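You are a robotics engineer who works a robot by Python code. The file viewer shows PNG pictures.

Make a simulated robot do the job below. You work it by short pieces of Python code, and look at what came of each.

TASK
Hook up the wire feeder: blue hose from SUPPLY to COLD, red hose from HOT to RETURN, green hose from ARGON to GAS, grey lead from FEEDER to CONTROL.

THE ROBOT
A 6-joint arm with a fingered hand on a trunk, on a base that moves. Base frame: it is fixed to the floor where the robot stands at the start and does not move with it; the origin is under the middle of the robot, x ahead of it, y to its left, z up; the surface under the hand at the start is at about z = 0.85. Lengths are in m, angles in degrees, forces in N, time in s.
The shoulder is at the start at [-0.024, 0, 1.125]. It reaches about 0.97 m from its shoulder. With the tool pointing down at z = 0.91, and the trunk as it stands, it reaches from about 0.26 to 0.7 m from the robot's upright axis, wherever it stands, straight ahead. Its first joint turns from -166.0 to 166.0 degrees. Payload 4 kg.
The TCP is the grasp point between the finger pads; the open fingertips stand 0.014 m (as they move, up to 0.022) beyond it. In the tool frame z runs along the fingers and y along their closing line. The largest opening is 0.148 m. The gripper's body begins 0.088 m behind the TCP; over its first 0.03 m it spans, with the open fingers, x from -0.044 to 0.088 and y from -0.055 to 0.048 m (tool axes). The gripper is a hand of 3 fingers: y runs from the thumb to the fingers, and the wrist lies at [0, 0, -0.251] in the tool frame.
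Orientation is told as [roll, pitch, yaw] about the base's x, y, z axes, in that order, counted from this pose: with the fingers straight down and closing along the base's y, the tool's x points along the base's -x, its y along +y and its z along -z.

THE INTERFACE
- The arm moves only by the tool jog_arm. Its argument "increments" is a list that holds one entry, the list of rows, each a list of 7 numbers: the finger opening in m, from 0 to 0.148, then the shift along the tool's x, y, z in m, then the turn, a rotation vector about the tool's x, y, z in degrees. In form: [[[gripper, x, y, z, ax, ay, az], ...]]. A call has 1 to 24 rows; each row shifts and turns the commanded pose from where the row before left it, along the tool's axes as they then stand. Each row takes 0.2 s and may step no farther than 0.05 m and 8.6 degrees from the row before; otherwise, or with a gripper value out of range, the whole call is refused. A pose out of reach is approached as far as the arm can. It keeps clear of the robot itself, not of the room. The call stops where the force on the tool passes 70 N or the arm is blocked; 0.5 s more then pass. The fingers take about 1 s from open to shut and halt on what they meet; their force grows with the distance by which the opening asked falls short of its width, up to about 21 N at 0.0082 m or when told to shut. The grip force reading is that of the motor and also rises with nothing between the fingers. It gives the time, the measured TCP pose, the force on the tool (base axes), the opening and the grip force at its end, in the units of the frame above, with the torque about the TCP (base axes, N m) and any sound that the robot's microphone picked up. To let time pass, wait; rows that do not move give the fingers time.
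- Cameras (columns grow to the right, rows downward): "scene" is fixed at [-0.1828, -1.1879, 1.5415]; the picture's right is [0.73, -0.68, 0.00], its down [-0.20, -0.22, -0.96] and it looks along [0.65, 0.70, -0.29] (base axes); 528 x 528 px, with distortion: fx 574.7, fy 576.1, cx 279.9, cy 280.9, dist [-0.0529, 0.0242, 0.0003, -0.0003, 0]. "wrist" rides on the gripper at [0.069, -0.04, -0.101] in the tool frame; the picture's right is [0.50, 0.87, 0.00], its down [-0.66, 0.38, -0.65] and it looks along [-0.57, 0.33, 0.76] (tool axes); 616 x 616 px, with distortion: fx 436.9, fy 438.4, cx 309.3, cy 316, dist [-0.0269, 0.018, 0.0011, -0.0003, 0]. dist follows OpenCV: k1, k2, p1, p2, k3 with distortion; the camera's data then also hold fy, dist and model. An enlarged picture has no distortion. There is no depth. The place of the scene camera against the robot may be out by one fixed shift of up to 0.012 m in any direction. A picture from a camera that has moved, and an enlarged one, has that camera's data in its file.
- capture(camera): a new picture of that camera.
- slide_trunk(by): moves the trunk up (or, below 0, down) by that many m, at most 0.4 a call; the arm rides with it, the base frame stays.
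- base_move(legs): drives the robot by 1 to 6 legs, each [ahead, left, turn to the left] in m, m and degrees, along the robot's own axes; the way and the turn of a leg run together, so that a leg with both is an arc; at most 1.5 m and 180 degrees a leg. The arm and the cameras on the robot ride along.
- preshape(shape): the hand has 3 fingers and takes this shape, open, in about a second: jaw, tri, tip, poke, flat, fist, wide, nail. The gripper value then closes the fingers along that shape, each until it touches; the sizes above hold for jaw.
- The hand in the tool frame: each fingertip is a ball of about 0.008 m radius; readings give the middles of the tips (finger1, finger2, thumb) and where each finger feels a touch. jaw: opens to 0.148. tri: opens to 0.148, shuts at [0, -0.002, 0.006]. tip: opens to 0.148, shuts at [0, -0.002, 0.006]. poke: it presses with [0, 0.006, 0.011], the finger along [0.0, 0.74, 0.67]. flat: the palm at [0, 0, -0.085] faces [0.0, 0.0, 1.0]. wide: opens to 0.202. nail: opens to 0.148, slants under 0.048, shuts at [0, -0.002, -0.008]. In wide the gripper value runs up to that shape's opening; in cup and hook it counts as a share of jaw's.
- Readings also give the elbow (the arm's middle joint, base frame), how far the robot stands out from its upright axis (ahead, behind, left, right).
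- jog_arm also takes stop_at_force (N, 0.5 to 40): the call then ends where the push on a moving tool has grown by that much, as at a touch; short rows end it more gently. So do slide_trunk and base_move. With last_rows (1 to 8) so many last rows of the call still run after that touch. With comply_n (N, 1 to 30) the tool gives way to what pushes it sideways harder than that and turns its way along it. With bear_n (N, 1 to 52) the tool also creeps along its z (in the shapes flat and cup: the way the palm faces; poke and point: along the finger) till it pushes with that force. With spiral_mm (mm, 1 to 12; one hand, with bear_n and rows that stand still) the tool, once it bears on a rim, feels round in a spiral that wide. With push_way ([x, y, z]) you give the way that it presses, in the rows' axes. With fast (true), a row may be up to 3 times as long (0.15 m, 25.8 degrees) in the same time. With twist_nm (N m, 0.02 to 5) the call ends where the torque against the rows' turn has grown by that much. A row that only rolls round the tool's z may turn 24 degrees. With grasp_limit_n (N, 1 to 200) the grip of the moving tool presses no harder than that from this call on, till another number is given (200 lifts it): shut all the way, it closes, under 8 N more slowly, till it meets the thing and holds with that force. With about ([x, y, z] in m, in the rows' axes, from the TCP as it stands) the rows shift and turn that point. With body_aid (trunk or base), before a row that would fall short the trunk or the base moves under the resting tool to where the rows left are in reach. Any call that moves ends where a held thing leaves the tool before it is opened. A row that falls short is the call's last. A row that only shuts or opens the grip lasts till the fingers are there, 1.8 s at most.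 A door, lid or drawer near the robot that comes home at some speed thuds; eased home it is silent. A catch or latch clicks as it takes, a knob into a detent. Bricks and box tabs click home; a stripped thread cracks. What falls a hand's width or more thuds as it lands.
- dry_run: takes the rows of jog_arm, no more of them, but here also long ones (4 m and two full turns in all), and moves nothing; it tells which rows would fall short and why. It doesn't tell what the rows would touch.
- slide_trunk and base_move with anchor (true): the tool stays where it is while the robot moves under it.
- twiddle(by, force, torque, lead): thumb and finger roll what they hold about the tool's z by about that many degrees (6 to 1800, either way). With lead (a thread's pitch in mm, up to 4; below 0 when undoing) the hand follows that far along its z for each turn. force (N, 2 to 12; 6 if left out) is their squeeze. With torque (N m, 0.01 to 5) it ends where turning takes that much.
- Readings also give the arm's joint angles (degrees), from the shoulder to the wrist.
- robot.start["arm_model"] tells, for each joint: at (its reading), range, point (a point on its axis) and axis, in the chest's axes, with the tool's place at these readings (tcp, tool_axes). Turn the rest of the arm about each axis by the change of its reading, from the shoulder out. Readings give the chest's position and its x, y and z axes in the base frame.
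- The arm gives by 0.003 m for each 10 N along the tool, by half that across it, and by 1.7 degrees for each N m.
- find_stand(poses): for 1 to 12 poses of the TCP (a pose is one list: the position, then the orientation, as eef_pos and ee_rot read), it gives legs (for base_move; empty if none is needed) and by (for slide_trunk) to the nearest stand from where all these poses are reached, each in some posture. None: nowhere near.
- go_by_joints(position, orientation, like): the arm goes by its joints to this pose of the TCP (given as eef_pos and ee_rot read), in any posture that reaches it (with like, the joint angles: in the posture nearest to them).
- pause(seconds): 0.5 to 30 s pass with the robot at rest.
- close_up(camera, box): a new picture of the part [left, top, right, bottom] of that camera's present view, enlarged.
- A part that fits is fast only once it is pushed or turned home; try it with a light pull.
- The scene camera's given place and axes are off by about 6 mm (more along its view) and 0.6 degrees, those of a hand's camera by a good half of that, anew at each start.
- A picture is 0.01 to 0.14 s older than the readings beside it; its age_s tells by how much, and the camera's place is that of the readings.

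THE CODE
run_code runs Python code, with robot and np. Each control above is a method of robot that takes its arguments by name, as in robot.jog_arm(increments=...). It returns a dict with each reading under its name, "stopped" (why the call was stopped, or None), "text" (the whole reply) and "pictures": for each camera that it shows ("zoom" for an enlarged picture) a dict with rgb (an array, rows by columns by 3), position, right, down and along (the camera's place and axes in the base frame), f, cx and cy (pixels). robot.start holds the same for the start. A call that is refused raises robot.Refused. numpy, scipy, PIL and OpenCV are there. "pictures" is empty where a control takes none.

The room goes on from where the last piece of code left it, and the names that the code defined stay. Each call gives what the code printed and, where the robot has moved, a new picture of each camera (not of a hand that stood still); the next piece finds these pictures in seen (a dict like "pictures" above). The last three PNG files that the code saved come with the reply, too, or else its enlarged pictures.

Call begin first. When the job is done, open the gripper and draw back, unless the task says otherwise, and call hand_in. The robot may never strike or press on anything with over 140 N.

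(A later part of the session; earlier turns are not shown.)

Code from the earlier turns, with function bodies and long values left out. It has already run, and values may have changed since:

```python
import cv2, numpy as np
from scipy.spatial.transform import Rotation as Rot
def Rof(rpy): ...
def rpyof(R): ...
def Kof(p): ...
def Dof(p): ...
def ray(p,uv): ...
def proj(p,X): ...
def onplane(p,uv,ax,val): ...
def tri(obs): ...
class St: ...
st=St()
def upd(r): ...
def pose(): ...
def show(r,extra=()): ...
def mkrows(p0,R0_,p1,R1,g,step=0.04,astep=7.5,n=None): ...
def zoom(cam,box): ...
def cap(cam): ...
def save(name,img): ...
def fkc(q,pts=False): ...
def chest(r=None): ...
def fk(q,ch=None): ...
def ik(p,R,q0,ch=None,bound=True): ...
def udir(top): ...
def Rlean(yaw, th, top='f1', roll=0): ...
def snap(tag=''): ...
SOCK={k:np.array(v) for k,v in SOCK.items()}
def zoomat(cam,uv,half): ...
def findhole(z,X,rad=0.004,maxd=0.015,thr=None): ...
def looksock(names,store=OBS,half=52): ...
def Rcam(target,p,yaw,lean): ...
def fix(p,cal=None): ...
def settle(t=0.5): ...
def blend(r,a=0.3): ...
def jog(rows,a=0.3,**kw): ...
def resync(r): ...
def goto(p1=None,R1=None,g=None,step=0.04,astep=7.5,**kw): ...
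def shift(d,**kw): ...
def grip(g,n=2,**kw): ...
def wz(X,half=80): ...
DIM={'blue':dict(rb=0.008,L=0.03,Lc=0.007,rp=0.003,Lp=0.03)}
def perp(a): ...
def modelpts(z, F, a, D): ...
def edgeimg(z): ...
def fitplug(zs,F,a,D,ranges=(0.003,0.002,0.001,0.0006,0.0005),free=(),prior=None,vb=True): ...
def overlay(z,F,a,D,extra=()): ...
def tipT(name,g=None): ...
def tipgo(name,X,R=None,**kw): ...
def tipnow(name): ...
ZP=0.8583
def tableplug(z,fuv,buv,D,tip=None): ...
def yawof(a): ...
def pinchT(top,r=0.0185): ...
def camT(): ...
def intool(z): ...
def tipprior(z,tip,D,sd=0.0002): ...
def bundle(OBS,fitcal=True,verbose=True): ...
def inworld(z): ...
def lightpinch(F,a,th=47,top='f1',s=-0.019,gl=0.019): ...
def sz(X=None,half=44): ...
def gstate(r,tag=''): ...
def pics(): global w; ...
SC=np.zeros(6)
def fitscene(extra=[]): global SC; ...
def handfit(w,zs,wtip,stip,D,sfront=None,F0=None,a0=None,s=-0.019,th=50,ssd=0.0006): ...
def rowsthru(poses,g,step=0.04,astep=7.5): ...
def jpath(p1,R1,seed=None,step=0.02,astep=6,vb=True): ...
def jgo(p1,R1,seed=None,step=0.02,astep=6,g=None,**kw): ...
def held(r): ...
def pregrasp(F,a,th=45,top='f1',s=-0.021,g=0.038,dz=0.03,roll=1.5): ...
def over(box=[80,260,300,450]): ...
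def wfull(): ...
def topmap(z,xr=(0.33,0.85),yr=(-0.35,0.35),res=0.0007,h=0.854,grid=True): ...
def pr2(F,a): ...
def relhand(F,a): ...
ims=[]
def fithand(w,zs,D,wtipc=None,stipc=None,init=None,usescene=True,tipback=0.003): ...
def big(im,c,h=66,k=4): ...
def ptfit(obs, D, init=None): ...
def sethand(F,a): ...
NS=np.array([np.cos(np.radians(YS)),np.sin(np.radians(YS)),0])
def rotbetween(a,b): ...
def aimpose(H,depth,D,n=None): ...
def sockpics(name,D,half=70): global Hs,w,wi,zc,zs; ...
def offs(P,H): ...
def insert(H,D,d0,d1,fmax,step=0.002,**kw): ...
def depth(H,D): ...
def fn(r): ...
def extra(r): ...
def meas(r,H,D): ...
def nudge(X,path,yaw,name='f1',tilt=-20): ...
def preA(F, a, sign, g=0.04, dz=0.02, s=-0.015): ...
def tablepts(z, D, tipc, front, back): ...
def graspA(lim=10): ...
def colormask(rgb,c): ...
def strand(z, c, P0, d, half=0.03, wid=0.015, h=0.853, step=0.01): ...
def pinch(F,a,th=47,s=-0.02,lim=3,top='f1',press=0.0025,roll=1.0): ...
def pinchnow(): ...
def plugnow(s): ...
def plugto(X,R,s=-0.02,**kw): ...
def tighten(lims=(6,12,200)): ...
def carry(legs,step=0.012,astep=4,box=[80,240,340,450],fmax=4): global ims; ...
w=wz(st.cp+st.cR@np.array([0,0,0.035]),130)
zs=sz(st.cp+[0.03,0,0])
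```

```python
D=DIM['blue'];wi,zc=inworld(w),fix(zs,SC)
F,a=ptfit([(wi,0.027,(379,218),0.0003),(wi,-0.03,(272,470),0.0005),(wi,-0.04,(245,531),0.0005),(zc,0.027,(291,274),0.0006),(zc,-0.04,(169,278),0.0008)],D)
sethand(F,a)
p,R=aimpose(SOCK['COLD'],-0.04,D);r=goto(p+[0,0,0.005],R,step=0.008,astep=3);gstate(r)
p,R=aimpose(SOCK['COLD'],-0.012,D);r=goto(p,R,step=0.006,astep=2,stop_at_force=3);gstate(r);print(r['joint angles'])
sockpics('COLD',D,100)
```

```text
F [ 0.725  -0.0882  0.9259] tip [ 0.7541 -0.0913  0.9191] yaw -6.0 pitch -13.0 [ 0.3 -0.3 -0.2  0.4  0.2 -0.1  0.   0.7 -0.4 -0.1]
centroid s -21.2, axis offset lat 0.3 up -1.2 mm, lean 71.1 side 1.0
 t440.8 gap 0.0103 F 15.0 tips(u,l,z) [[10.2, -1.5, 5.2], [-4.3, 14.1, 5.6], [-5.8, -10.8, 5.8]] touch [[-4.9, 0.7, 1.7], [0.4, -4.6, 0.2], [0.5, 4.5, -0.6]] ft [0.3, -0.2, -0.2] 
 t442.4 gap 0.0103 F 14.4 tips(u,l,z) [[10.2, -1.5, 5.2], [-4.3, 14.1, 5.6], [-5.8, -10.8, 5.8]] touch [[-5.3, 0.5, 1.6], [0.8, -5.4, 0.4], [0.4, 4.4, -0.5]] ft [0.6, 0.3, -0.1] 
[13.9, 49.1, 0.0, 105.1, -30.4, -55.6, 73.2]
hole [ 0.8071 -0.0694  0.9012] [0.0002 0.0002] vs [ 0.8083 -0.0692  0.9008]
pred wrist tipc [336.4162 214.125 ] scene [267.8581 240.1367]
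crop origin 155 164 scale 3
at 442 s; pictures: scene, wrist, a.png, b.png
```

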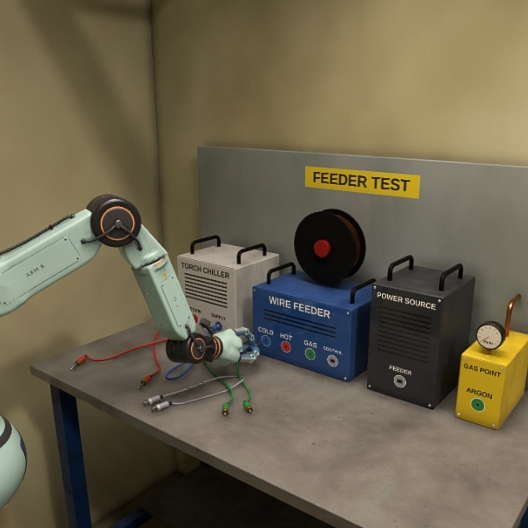

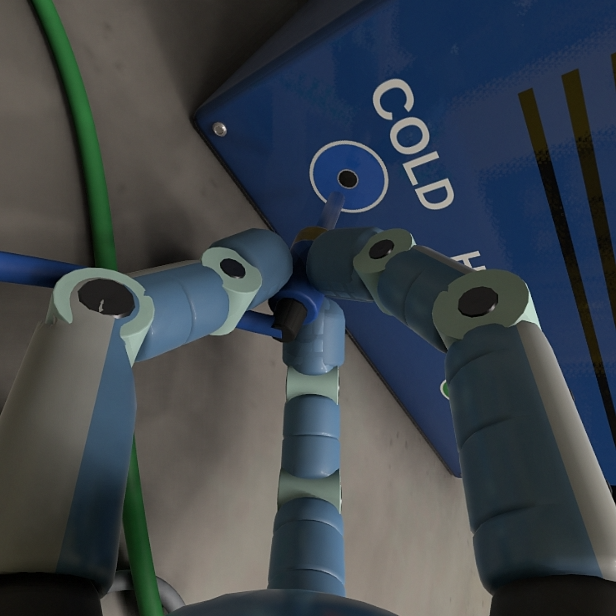

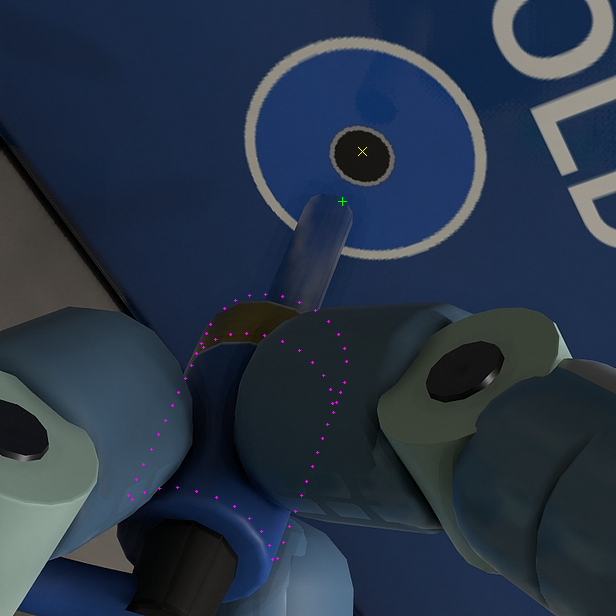

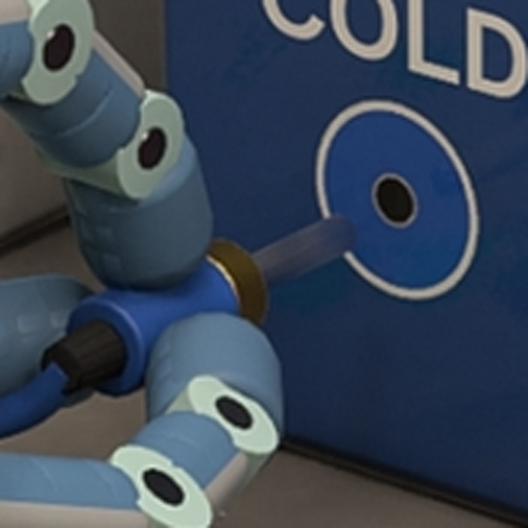

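```python
def blend(r,a=0.3):
    p,R=np.array(r['eef_pos'],float),Rof(r['ee_rot'])
    dp=p-st.cp;dr=Rot.from_matrix(R@st.cR.T).as_rotvec()
    if r['stopped'] or (a>0 and np.linalg.norm(dp)>0.006) or np.linalg.norm(dp)>0.02 or np.linalg.norm(dr)>np.radians(3): a=1
    st.cp=st.cp+a*dp;st.cR=Rot.from_rotvec(a*dr).as_matrix()@st.cR
    st.dev=dp
def pushhome(H,D,maxd,step=0.003,fmax=18):
    snapped=False
    while depth(H,D)[0]<maxd*1000:
        r=shift(NS*step,step=0.0015,stop_at_force=12,a=0);e=extra(r);print(depth(H,D).round(1),meas(r,H,D),fn(r),r['gripper_force'],e)
        if e:snapped=True;break
        if r['stopped'] or fn(r)[0]<-fmax or not held(r):break
    gstate(r);return snapped
F,a=ptfit([(wi,0.027,(327,216),0.0002),(wi,-0.03,(195,548),0.0005),(zc,0.027,(267.7,242.3),0.0005),(zc,-0.03,(190.3,279.3),0.0007)],D)
sethand(F,a);H=Hs.copy();print('tip offs',offs(F+a*0.03,H))
r=insert(H,D,-0.005,0.012,5)
if held(r) and fn(r)[0]>-5: ok=pushhome(H,D,0.042)
sockpics('COLD',D,100)
```

```text
F [ 0.7672 -0.0766  0.9004] tip [ 0.7967 -0.071   0.8998] yaw 10.7 pitch -1.2 [ 0.1 -0.   0.3 -0.2 -0.2  0.2 -0.1  0.4]
centroid s -21.2, axis offset lat 0.5 up -1.5 mm, lean 72.3 side 0.5
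tip offs [-10.5366   0.2786  -1.4713]
 t445.3 gap 0.0103 F 14.6 tips(u,l,z) [[10.2, -1.5, 5.2], [-4.3, 14.1, 5.6], [-5.8, -10.8, 5.8]] touch [[-5.1, 0.4, 0.7], [1.0, -4.7, 0.8], [1.2, 4.3, -1.1]] ft [-1.2, -0.3, 0.6] 
tip depth/lat/up [12.  0.  0.] force n,l,z [-1.2 -0.1  0.6] None
[15.  0.  0.] [13.6 -0.9 -0.5] [-4.  -0.5 -0.2] 20.5 []
[18.  0.  0.] [16.2  0.2  1.2] [-4.  -0.2  1.4] 21.0 []
[21.  0.  0.] [18.2  0.2  1.1] [-4.3 -1.2 -1.2] 20.8 []
[24.  0.  0.] [20.5  0.6  0.8] [-7.4 -0.1  1.1] 21.3 []
[27.  0.  0.] [21.8  0.5  0. ] [-11.6  -0.6   1.7] 20.9 []
[30.  0.  0.] [26.2 -0.5 -0.2] [-10.4  -1.2   0.8] 21.0 []
[33.  0.  0.] [27.5  1.   0.9] [-9.6 -0.6  1.3] 21.0 []
[36.  0.  0.] [31.1  0.8 -0.2] [-9.6  0.5  1.5] 21.4 []
[39.  0.  0.] [33.5  1.   0.7] [-13.9   0.1   2.5] 21.0 ['heard: snap']
 t452.5 gap 0.0107 F 21.0 tips(u,l,z) [[9.7, -2.7, 3.5], [-3.6, 13.6, 5.8], [-5.8, -10.8, 5.8]] touch [[-3.4, 3.0, 5.8], [-0.1, -4.7, -0.2], [-0.3, 5.8, -0.9]] ft [-13.7, -2.4, 2.5] 
hole None (np.float64(0.0038784744341270557), array([229.7303, 267.3146]), np.float64(0.00753639912484692))
pred wrist tipc [314.8001 252.833 ] scene [266.6241 243.1987]
crop origin 155 166 scale 3
at 453 s; pictures: scene, wrist, a.png, b.png
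```

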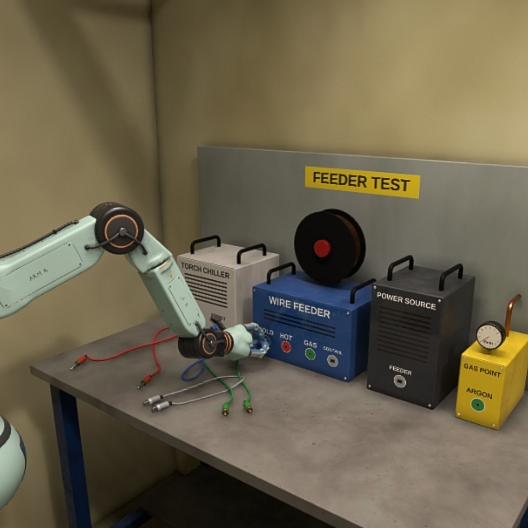

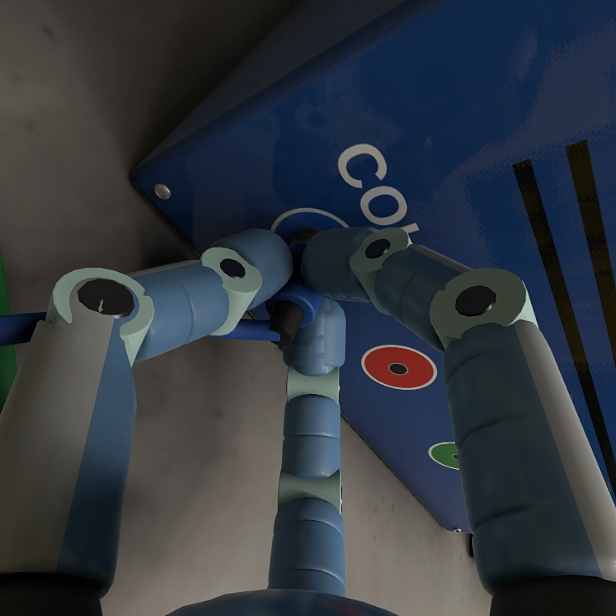

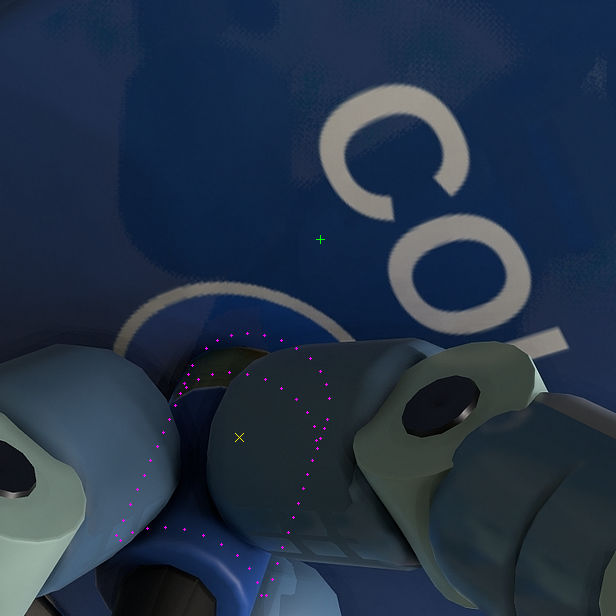

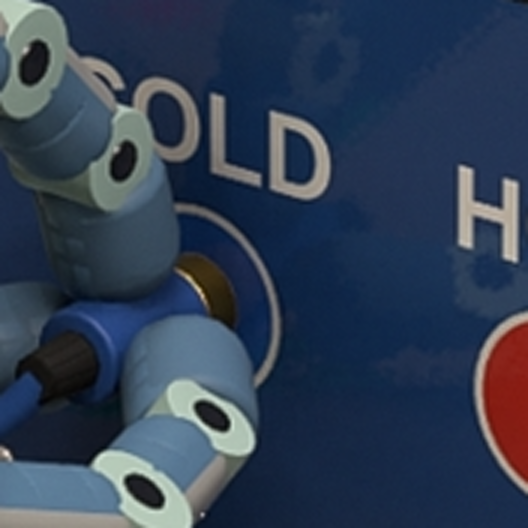

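```python
def pulltest(H,D):
    for i in range(8):
        r=shift(-NS*0.002,step=0.001,a=0);print(depth(H,D).round(1),meas(r,H,D),fn(r),extra(r))
        if fn(r)[0]>2.0:break
    r=shift(NS*0.001,step=0.001,a=0)
def letgo(H):
    r=grip(0.036,3);gstate(r);resync(settle())
    zs=sz(H);save('b.png',big(zs['rgb'],proj(fix(zs,SC),H),88,3))
    r=shift(-NS*0.012+[0,0,0.004],step=0.004,stop_at_force=3)
    r=shift([0,0,0.055],step=0.01,stop_at_force=3);gstate(r);return r
pulltest(H,D);r=letgo(H)
r=goto([0.68,-0.075,0.99],Rlean(-5,60),step=0.02,astep=5)
r=jgo([0.62,-0.06,1.04],Rlean(-5,20),[5,20,0,100,0,25,50],step=0.03,astep=7,g=0.148)
r=goto([0.50,0.09,1.10],Rof([0,12,-30]));show(r,['joint angles']);r=settle(1)
wf=wfull();save('a.png',topmap(wf,(0.35,0.82),(-0.2,0.38),0.0006));save('c.png',over([70,260,310,450]))
```

```text
[37.  0.  0.] [33.3  1.1  0.6] [-8.5 -1.2  2.2] []
[35.  0.  0.] [33.2  1.1  0.6] [-6.8  0.3  0.8] []
[33.  0.  0.] [32.7  1.9 -0.6] [ 1.6 -3.4 -0.6] []
[31.  0.  0.] [32.3  2.2 -0.7] [ 6.5 -2.8  0.2] []
 t456.8 gap 0.0365 F 0.1 tips(u,l,z) [[26.3, -0.4, 6.0], [-13.4, 22.3, 6.3], [-13.6, -23.1, 6.2]] touch [None, None, None] ft [-0.3, 0.2, -0.3] 
crop origin 155 166 scale 3
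 t461.1 gap 0.0371 F 0.0 tips(u,l,z) [[26.3, -0.4, 6.0], [-13.4, 22.3, 6.3], [-13.1, -23.0, 5.7]] touch [None, None, None] ft [0.3, 0.3, 0.5] 
q [  6.2  26.9   0.  121.   -2.7 -35.4  62.4] -> [  5.1  17.1   0.  101.7   1.1  33.6  59.3] err 0.0 dev 0.026 n 8
eef_pos=[0.5008, 0.0898, 1.0993] | ee_rot=[-0.1, 12.1, -29.7] | ft_force=[-0.1, 0.7, -0.8] | wrist_torque=[-0.03, -0.03, -0.03] | finger_gap=0.1469 | gripper_force=0.1 | stopped=None | joint angles=[-9.1, 14.8, 0.0, 92.8, 6.5, 74.5, -53.4]
at 470 s; pictures: scene, wrist, b.png, a.png, c.png
```

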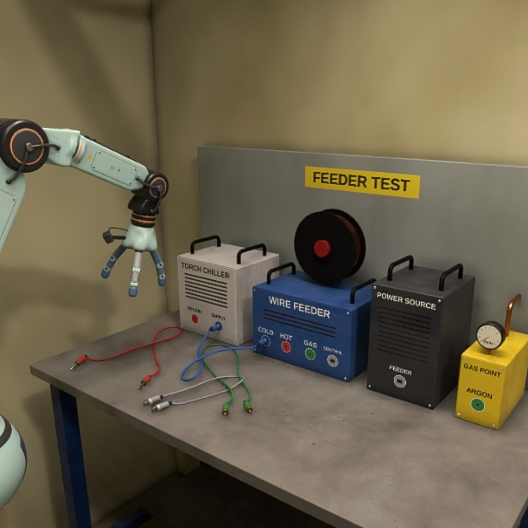

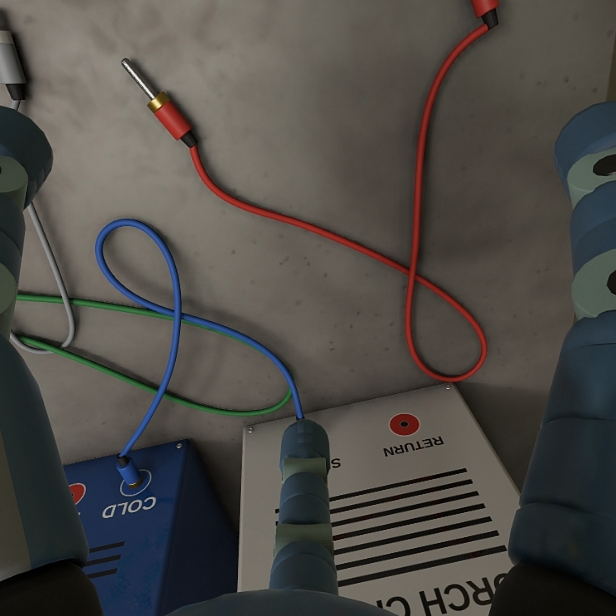

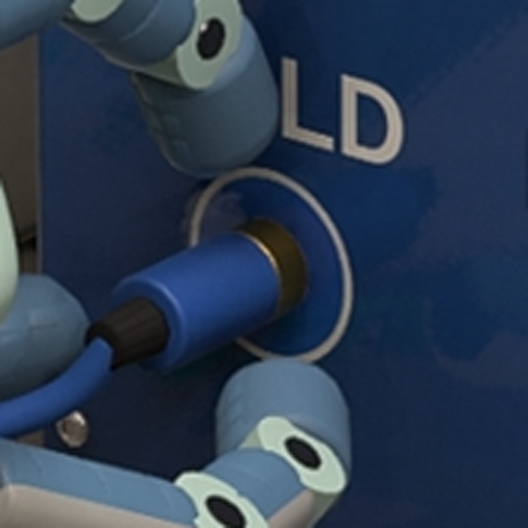

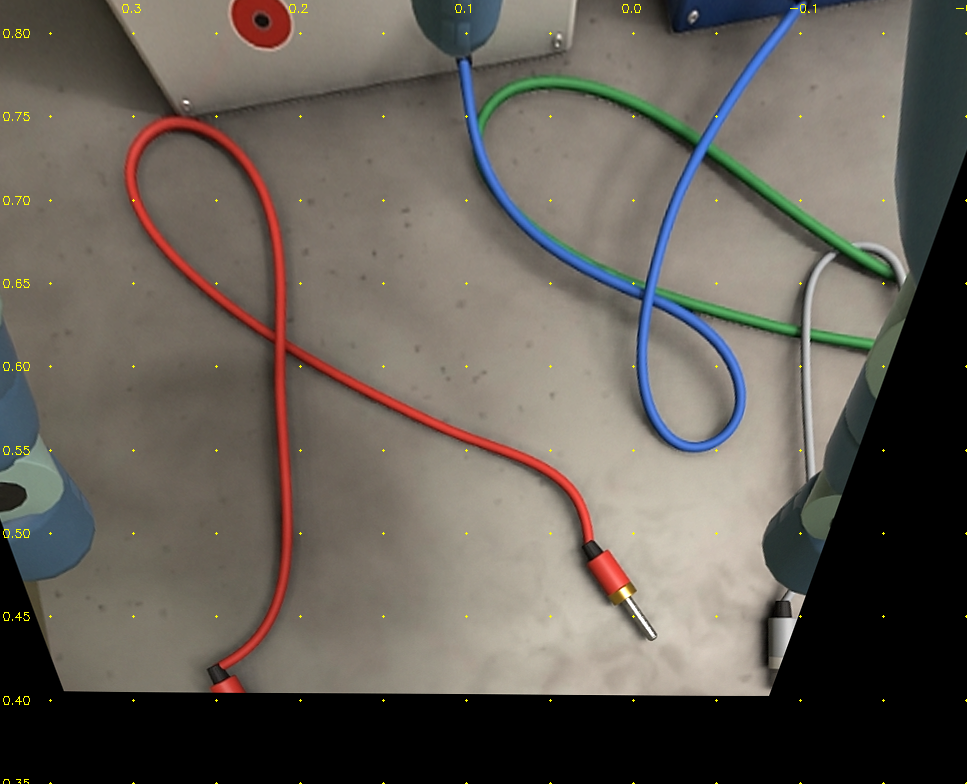

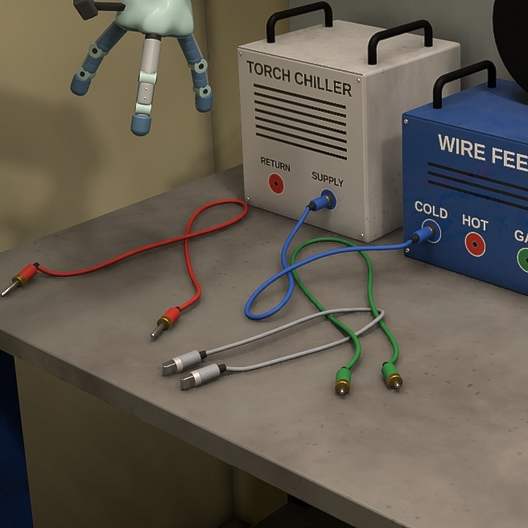

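```python
r=goto([0.50,0.03,0.99],Rlean(170,15),g=0.04);r=jgo([0.488,0.028,0.90],Rlean(210,46,'f1',1.0),step=0.03,astep=7);r=settle();print(r['joint angles'])
w=wz(st.cp+st.cR@np.array([0,0,0.03]),130)
```

```text
q [  -3.4   24.3    0.    97.8    3.2   65.  -108.3] -> [ -12.4   51.1    0.    75.9  -14.5   90.3 -130.7] err 0.0 dev 0.003 n 8
[-12.3, 50.9, 0.0, 76.4, -14.5, 89.9, -130.8]
at 474 s; pictures: scene, wrist, 689_zoom.png
```

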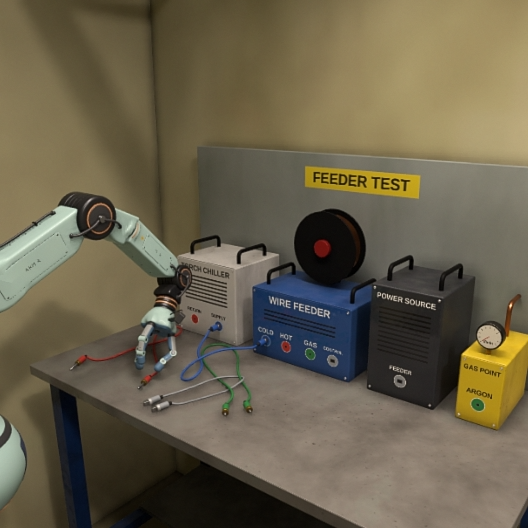

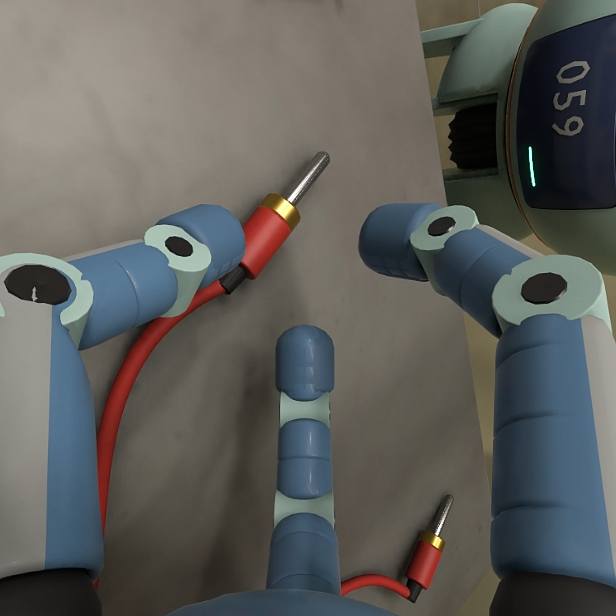

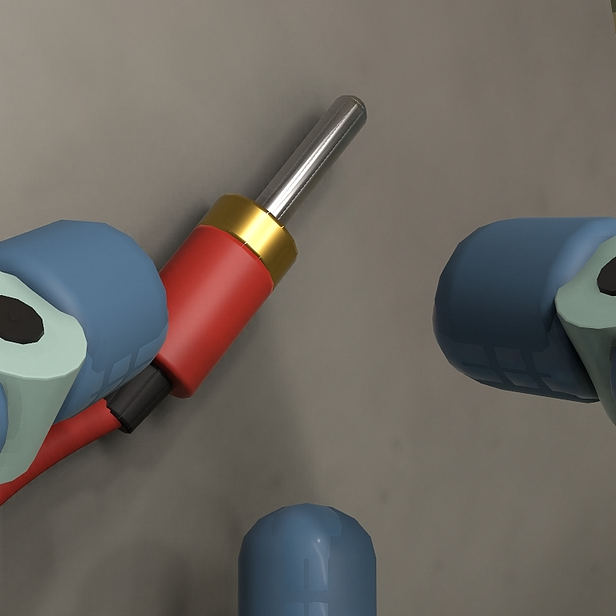

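```python
D=DIM['red']
def approach_pinch(F,a,D,s=-0.018,th=47,check=True):
    global w,wi
    r=pregrasp(F,a,th,'f1',s,g=0.038,dz=0.013,roll=1.0)
    w=wz(st.cp+st.cR@np.array([0,0,0.02]),110);wi=inworld(w)
    F2,a2,_=fitplug([wi],F,a,D,ranges=(0.003,0.002,0.001,0.0006),prior=lambda F,a:[(F[2]-ZP)/0.0005,a[2]/0.01])
    save('a.png',overlay(wi,F2,a2,D))
    assert np.linalg.norm(F2-F)<0.003 and abs(a2@a)>0.995,'plug moved'
    r=pinch(F2,a2,th,s)
    r=shift([0,0,0.008],step=0.004,grasp_limit_n=4);gstate(r)
    if held(r):r=shift([0,0,0.014],step=0.004);gstate(r)
    return r
def pmove(X,yaw,th=45,step=0.005,astep=2):
    R=Rlean(yaw,th,'f1',0);r=goto(np.array(X)-R@pinchnow(),R,step=step,astep=astep);gstate(r);return r
F,a=tablepts(inworld(w),D,(350,112),(260,228),(157,370))
r=approach_pinch(F,a,D)
if held(r):r=pmove([0.465,0.10,0.88],185)
if held(r):r=pmove([0.485,0.18,0.882],155)
print(r['joint angles'])
save('b.png',over([70,260,310,450]))
```

```text
F [0.4614 0.006  0.8583] yaw -143.9 len 0.0575 0.03
F [0.4627 0.0053 0.8585] yaw -143.4 pitch 2.6 inl 53/68 {}
STOPPED stopped in row 7: the force on the tool changed by as much as was asked; the commanded pose now lies on the row's line, as far along as the tool got
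 t478.1 gap 0.027 F 0.0 tips(u,l,z) [[20.8, 0.5, 5.6], [-11.5, 18.2, 6.1], [-10.4, -18.5, 6.3]] touch [None, None, [-4.7, 1.8, 8.4]] ft [-0.5, 0.5, 1.4] stopped in row 7: the force on the tool changed by as much as was asked; the commanded pose now lies on the row's line, as far along as the tool got
touch at [-0.1965  0.1674  1.3446]
 t478.6 gap 0.0268 F 0.1 tips(u,l,z) [[20.8, 0.5, 5.6], [-10.7, 18.0, 5.9], [-9.8, -17.6, 5.8]] touch [None, [-6.8, 4.0, 5.1], [-5.9, 1.1, 10.0]] ft [1.7, -0.5, 8.6] 
 t480.0 gap 0.016 F 2.9 tips(u,l,z) [[10.5, -0.5, 6.0], [-8.0, 15.2, 4.8], [-8.3, -15.0, 4.8]] touch [[-4.6, 0.1, 5.1], [-0.1, -6.9, 1.3], [-2.1, 5.6, 3.5]] ft [-0.1, 0.1, 3.6] 
 t480.9 gap 0.0166 F 3.1 tips(u,l,z) [[7.2, 0.3, 5.1], [-7.2, 13.7, 4.6], [-7.7, -13.8, 4.9]] touch [None, [-0.6, -6.4, 2.4], [-1.4, 6.7, 2.4]] ft [-0.3, 0.6, -0.7] 
STOPPED stopped in row 1: the held thing left the tool; the commanded pose is now the measured one
 t481.8 gap 0.0005 F 0.1 tips(u,l,z) [[5.1, -0.6, 6.0], [-5.4, 10.6, 7.0], [-4.9, -9.7, 7.3]] touch [None, [-2.6, -3.6, 4.7], [-2.0, 3.2, 2.1]] ft [0.2, -0.1, 1.7] stopped in row 1: the held thing left the tool; the commanded pose is now the measured one
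[-13.2, 51.5, 0.0, 80.8, -18.7, 85.5, -132.5]
at 482 s; pictures: scene, wrist, a.png, b.png
```

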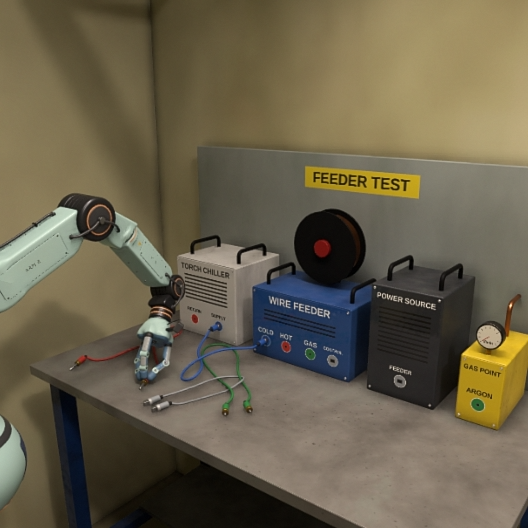

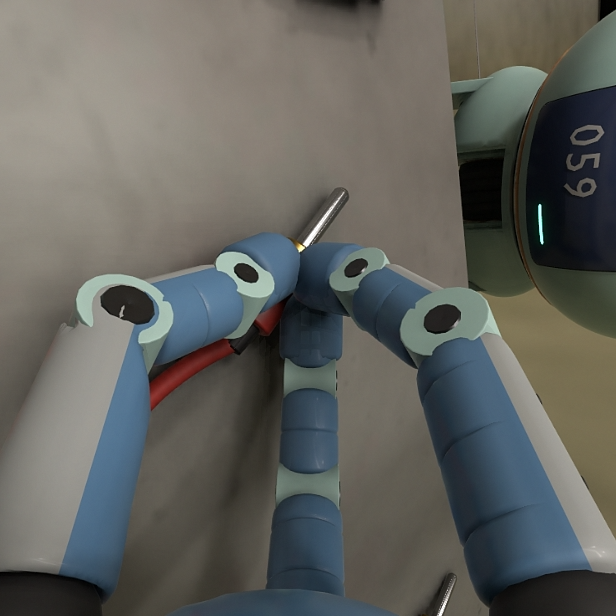

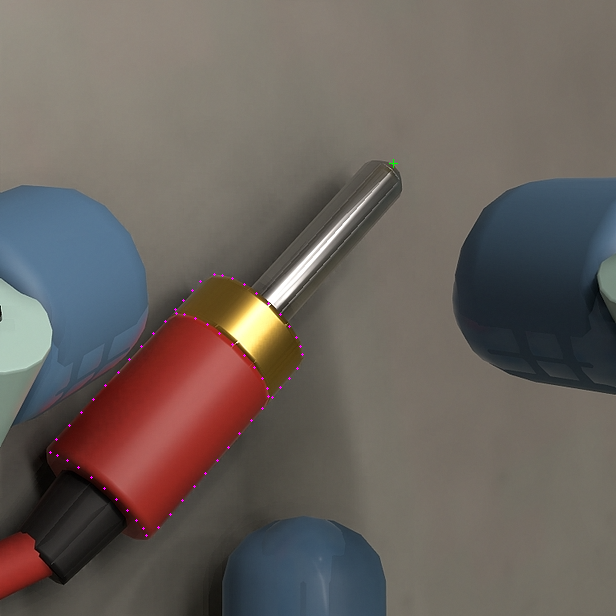

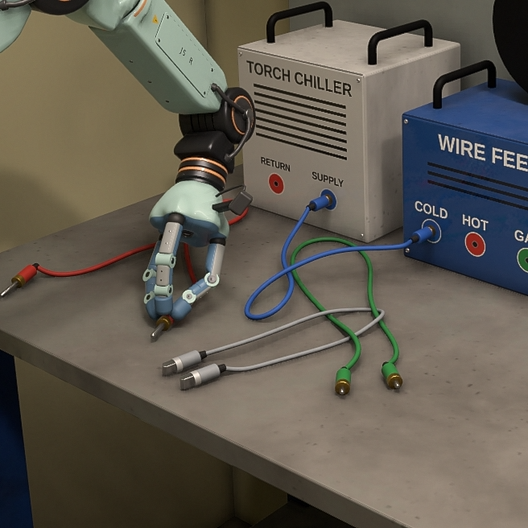

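```python
r=goto(st.cp+[0,0,0.003],g=0.038);r=grip(0.038,2);r=goto(st.gp+[0,0,0.014],Rlean(yawof(st.a),44,'f1',1.0));r=settle()
w=wz(st.cp+st.cR@np.array([0,0,0.02]),110)
```

```text
at 485 s; pictures: scene, wrist, 709_zoom.png
```

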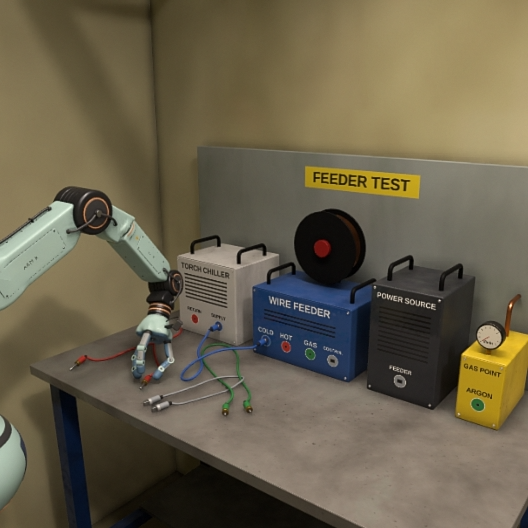

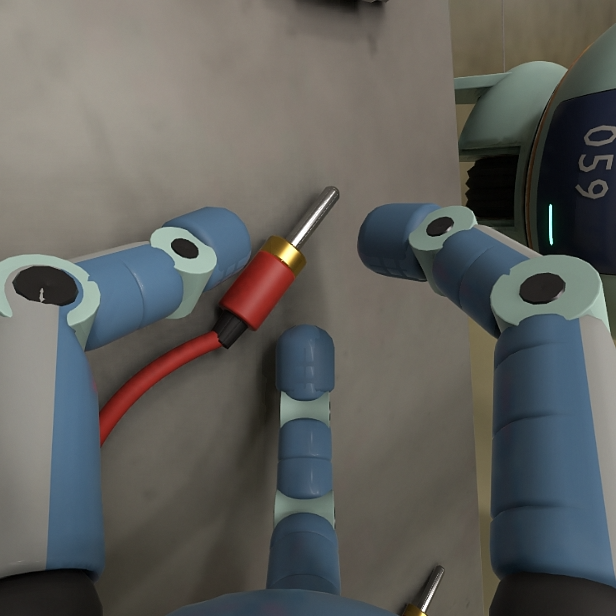

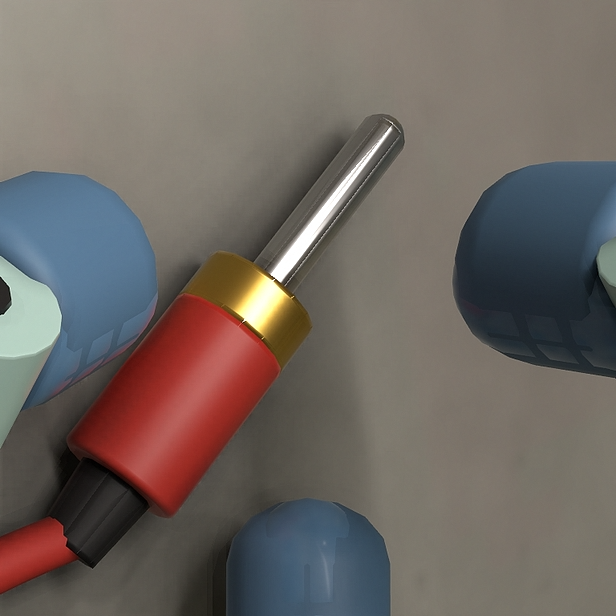

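```python
def pinch(F,a,th=44,s=-0.02,lim=3,top='f1',press=0.0008,roll=1.0):
    r=pregrasp(F,a,th,top,s,g=0.034,dz=0.009,roll=roll)
    r=goto(st.gp+[0,0,0.005],g=0.028,a=0.2)
    r=grip(0.022,2)
    r=shift([0,0,-0.008],step=0.001,stop_at_force=2.2);gstate(r);print('touch at',(st.cp-st.gp)*1000)
    r=goto(st.cp+[0,0,-press],a=0);gstate(r)
    r=grip(0.0,1,grasp_limit_n=lim);r=settle(0.8);gstate(r)
    st.Ft=st.cR.T@(np.array([F[0],F[1],ZP])-st.cp);st.at=st.cR.T@np.array([np.cos(np.radians(yawof(a))),np.sin(np.radians(yawof(a))),0])
    return r
def liftpinch():
    r=shift([0,0,0.004],step=0.001);gstate(r)
    if held(r):r=shift([0,0,0.006],step=0.002);gstate(r)
    if held(r):r=shift([0,0,0.012],step=0.003);gstate(r)
    return r
def approach_pinch(F,a,D,s=-0.02,th=44):
    global w,wi
    r=pregrasp(F,a,th,'f1',s,g=0.038,dz=0.013,roll=1.0)
    w=wz(st.cp+st.cR@np.array([0,0,0.02]),110);wi=inworld(w)
    F2,a2,_=fitplug([wi],F,a,D,ranges=(0.003,0.002,0.001,0.0006),prior=lambda F,a:[(F[2]-ZP)/0.0005,a[2]/0.01])
    save('a.png',overlay(wi,F2,a2,D))
    assert np.linalg.norm(F2-F)<0.003 and abs(a2@a)>0.995,'plug moved'
    r=pinch(F2,a2,th,s)
    return liftpinch()
F,a=tablepts(inworld(w),D,(383,136),(262,292),(118,478))
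r=approach_pinch(F,a,D)
w=wz(st.cp+st.cR@np.array([0,0,0.02]),130);save('b.png',w['rgb'])
```

```text
F [0.4636 0.0041 0.8583] yaw -138.4 len 0.0573 0.0299
F [0.4637 0.0035 0.8581] yaw -136.8 pitch 2.2 inl 52/68 {}
STOPPED stopped in row 6: the force on the tool changed by as much as was asked; the commanded pose now lies on the row's line, as far along as the tool got
 t489.6 gap 0.0213 F 0.0 tips(u,l,z) [[19.3, -0.5, 6.6], [-8.4, 16.6, 6.4], [-9.4, -16.1, 6.2]] touch [None, None, [-4.6, 1.6, 9.3]] ft [-0.3, -1.0, 1.2] stopped in row 6: the force on the tool changed by as much as was asked; the commanded pose now lies on the row's line, as far along as the tool got
touch at [1.16   0.3355 1.86  ]
 t490.0 gap 0.0218 F 0.2 tips(u,l,z) [[19.3, -0.5, 6.6], [-8.4, 16.6, 6.4], [-9.4, -16.1, 6.2]] touch [None, None, [-4.7, 1.3, 9.0]] ft [0.0, -0.1, 0.2] 
 t491.7 gap 0.0133 F 3.0 tips(u,l,z) [[9.0, 0.4, 6.1], [-8.5, 14.9, 5.5], [-8.4, -14.3, 5.9]] touch [[-1.2, 0.3, 7.2], [0.1, -7.6, 0.7], [-0.6, 7.2, 1.2]] ft [-0.8, -0.4, 1.4] 
 t492.8 gap 0.0122 F 2.8 tips(u,l,z) [[7.9, -0.2, 5.4], [-6.2, 13.5, 4.3], [-8.5, -12.5, 5.7]] touch [[-3.4, 1.6, 8.6], [-0.1, -6.0, 3.7], [-2.0, 4.8, 2.7]] ft [-0.3, -0.3, 1.2] 
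STOPPED stopped in row 3: the held thing left the tool; the commanded pose is now the measured one
 t494.2 gap 0.0018 F 0.1 tips(u,l,z) [[6.4, 0.3, 6.2], [-6.4, 9.8, 6.2], [-6.1, -10.4, 6.1]] touch [None, [1.5, -4.1, 5.8], None] ft [0.2, 1.4, 0.1] stopped in row 3: the held thing left the tool; the commanded pose is now the measured one
at 495 s; pictures: scene, wrist, a.png, b.png
```

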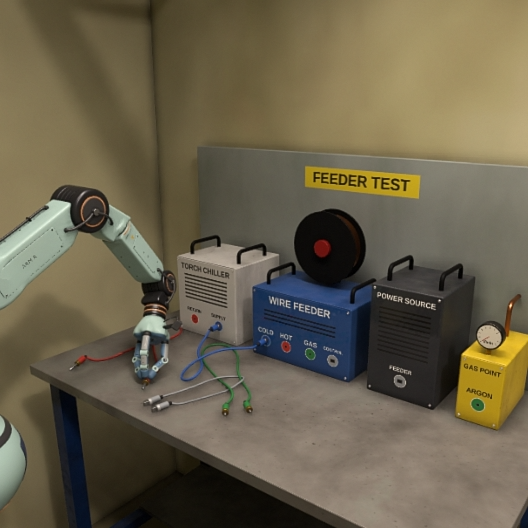

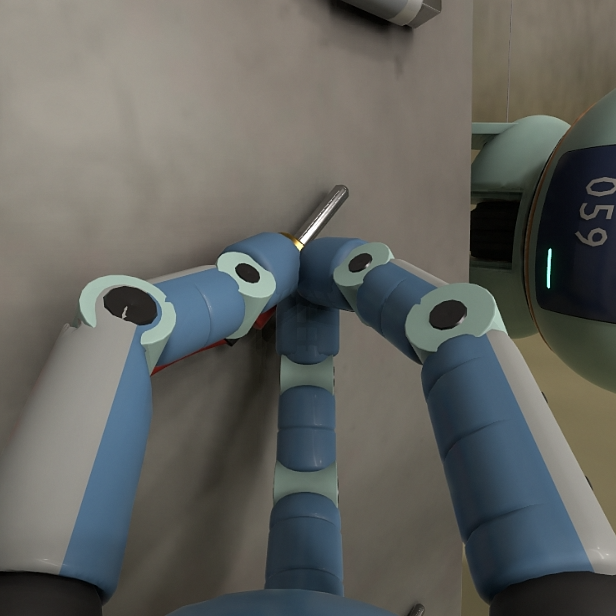

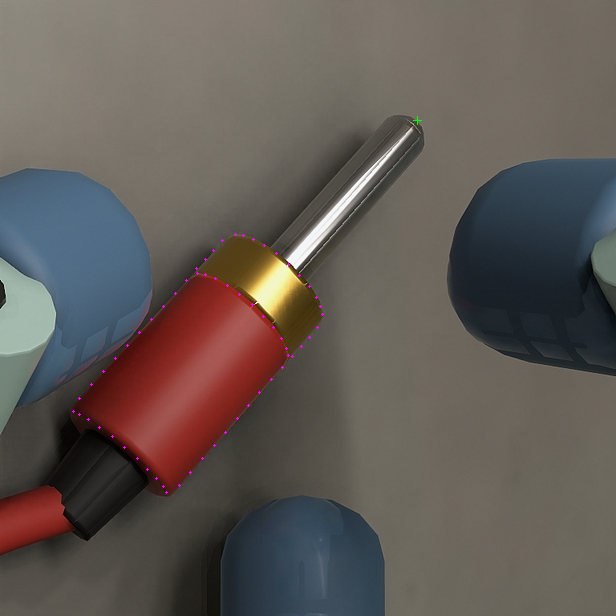

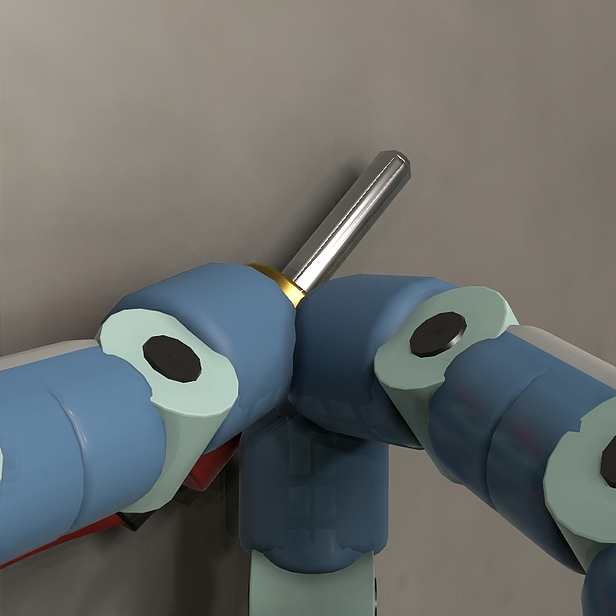

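```python
import inspect
r=grip(0.04,2,grasp_limit_n=200)
r=shift([0,0,0.04],step=0.02);gstate(r)
print(r['joint angles'])
r=shift([0,0,0.06],step=0.03)
wf=wfull()
save('a.png',wf['rgb'])
```

```text
 t496.9 gap 0.0401 F 0.0 tips(u,l,z) [[27.4, -0.3, 6.4], [-14.4, 24.0, 5.7], [-14.4, -24.5, 6.2]] touch [None, None, None] ft [-0.2, 0.0, 0.6] 
[-14.9, 43.8, 0.0, 86.7, -21.7, 83.1, -136.6]
at 498 s; pictures: scene, wrist, a.png
```

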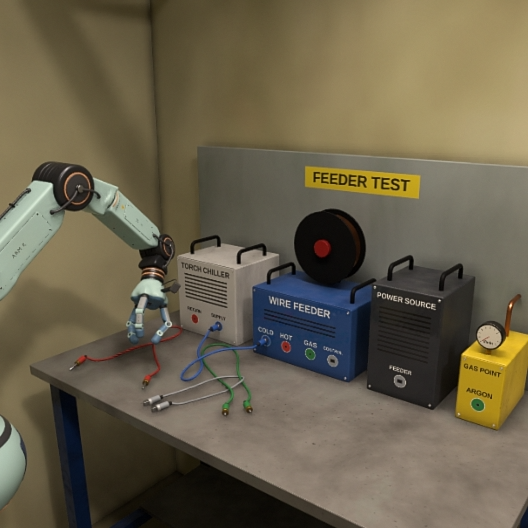

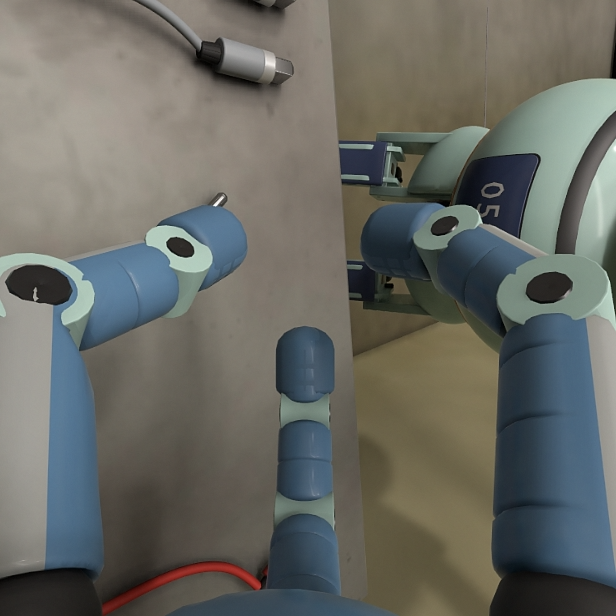

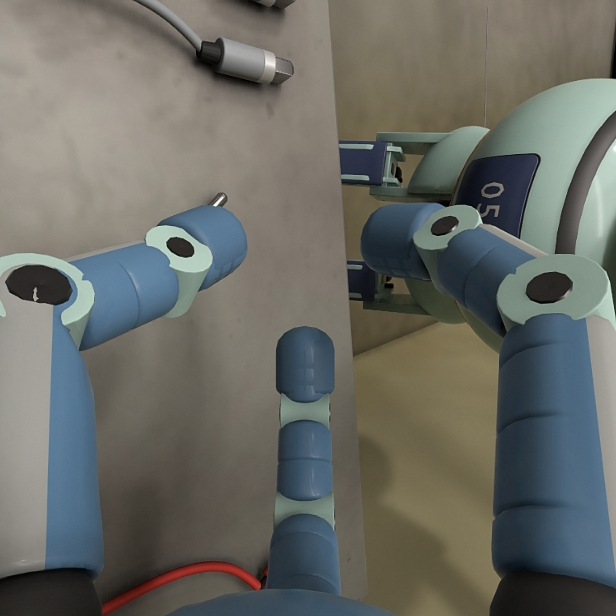

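```python
for sh in ['tip','tri','nail','jaw']:
    r=upd(robot.preshape(shape=sh))
    for g in (0.04,0.02,0.01):
        r=grip(g,2);print(sh,g,r['finger_gap'],(np.array(r['fingertips'])*1000).round(1).tolist())
r=grip(0.04,2)
print(r['text'])
```

```text
tip 0.04 0.0384 [[23.9, 13.7, 6.2], [-24.1, 13.5, 5.7], [0.3, -28.1, 5.9]]
tip 0.02 0.019 [[14.8, 9.4, 6.2], [-14.7, 8.1, 6.1], [0.0, -18.1, 5.6]]
tip 0.01 0.0098 [[9.8, 4.9, 3.9], [-9.6, 5.8, 6.1], [0.2, -13.2, 5.2]]
tri 0.04 0.0397 [[22.5, 14.0, 6.1], [-22.7, 13.7, 5.3], [0.3, -27.1, 6.0]]
tri 0.02 0.019 [[14.4, 8.8, 6.0], [-14.4, 9.0, 6.2], [-0.1, -18.6, 5.3]]
tri 0.01 0.0104 [[11.3, 5.9, 6.0], [-10.8, 5.5, 4.9], [-0.2, -13.1, 6.0]]
nail 0.04 0.0396 [[23.8, 14.2, -7.6], [-24.2, 12.6, -9.2], [0.2, -27.9, -7.8]]
nail 0.02 0.0188 [[14.4, 9.2, -8.2], [-16.3, 9.1, -7.7], [0.5, -18.7, -7.9]]
nail 0.01 0.0094 [[10.7, 7.6, -8.4], [-10.8, 6.1, -7.4], [0.1, -12.7, -8.1]]
jaw 0.04 0.0381 [[23.2, 13.6, 5.9], [-23.4, 14.3, 6.0], [-0.1, -28.0, 6.2]]
jaw 0.02 0.0181 [[12.1, 6.6, 3.8], [-11.6, 6.9, 4.3], [-0.5, -14.6, 4.5]]
jaw 0.01 0.0094 [[9.1, 5.9, 6.3], [-9.8, 5.8, 6.2], [-0.2, -12.6, 6.2]]
clock: 523.4
eef_pos: [0.4771, 0.0154, 0.9781]
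ee_rot: [24.8, 37.7, 81.3]
ft_force: [0.5, -0.5, -0.3]
mean force: [-0.16, 0.01, 0.05]
wrist_torque: [0.0, -0.01, 0.01]
finger_gap: 0.04
gripper_force: 0.1
shape: jaw
fingertips: [[0.0243, 0.0129, 0.0063], [-0.0241, 0.0145, 0.0061], [0.0, -0.0279, 0.0057]]
joint angles: [-15.0, 38.1, 0.0, 86.3, -21.5, 88.9, -138.8]
elbow: [0.3322, 0.0567, 1.3616]
joints allow a turn about the tool's z of: [310.0, -30.0]
trunk travel left (down, up): [-0.275, 0.042]
robot x, y, heading: [0.0725, -0.0112, -0.2]
stands out: [0.599, 0.278, 0.343, 0.26]
chest position: [0.0147, -0.0112, 1.1299]
chest axes: [[0.9912, 0.0, -0.1322], [0.0, 1.0, 0.0], [0.1322, 0.0, 0.9912]]
at 523 s; pictures: scene, wrist
```

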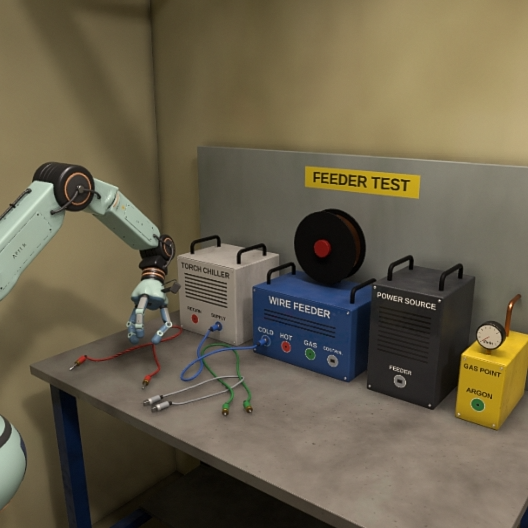

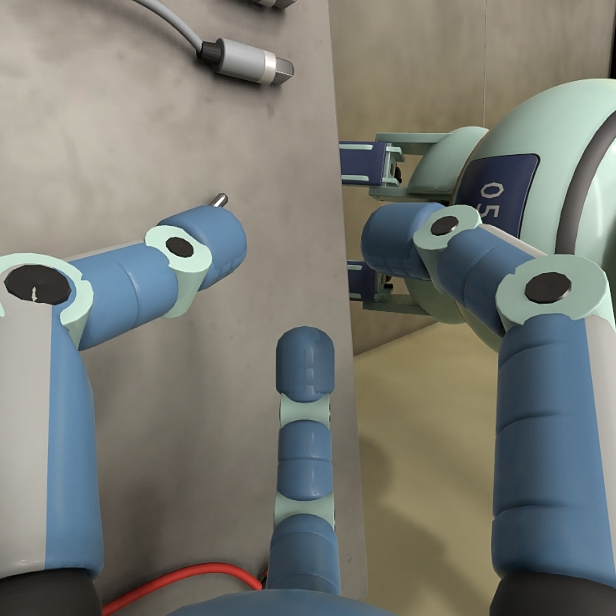

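```python
D=DIM['red']
F=np.array([0.4637,0.0035,ZP]);a=np.array([np.cos(np.radians(-137)),np.sin(np.radians(-137)),0])
r=pregrasp(F,a,47,'f1',-0.02,g=0.04,dz=0.04,roll=1.0)
r=pregrasp(F,a,47,'f1',-0.02,g=0.04,dz=0.015,roll=1.0);r=settle();gstate(r)
w=wz(st.cp+st.cR@np.array([0,0,0.02]),110);wi=inworld(w)
F2,a2,_=fitplug([wi],F,a,D,ranges=(0.003,0.002,0.001,0.0006),prior=lambda F,a:[(F[2]-ZP)/0.0005,a[2]/0.01])
save('a.png',overlay(wi,F2,a2,D))
save('b.png',sz(F)['rgb'])
```

```text
t525.5 gap 0.0402 F 0.0 tips(u,l,z) [[27.5, -1.0, 6.3], [-13.6, 24.6, 6.1], [-14.0, -24.2, 5.7]] touch [None, None, None] ft [-0.6, -0.1, -0.1] 
F [0.4669 0.0025 0.8582] yaw -131.9 pitch 2.0 inl 58/67 {}
at 525 s; pictures: scene, wrist, a.png, b.png
```

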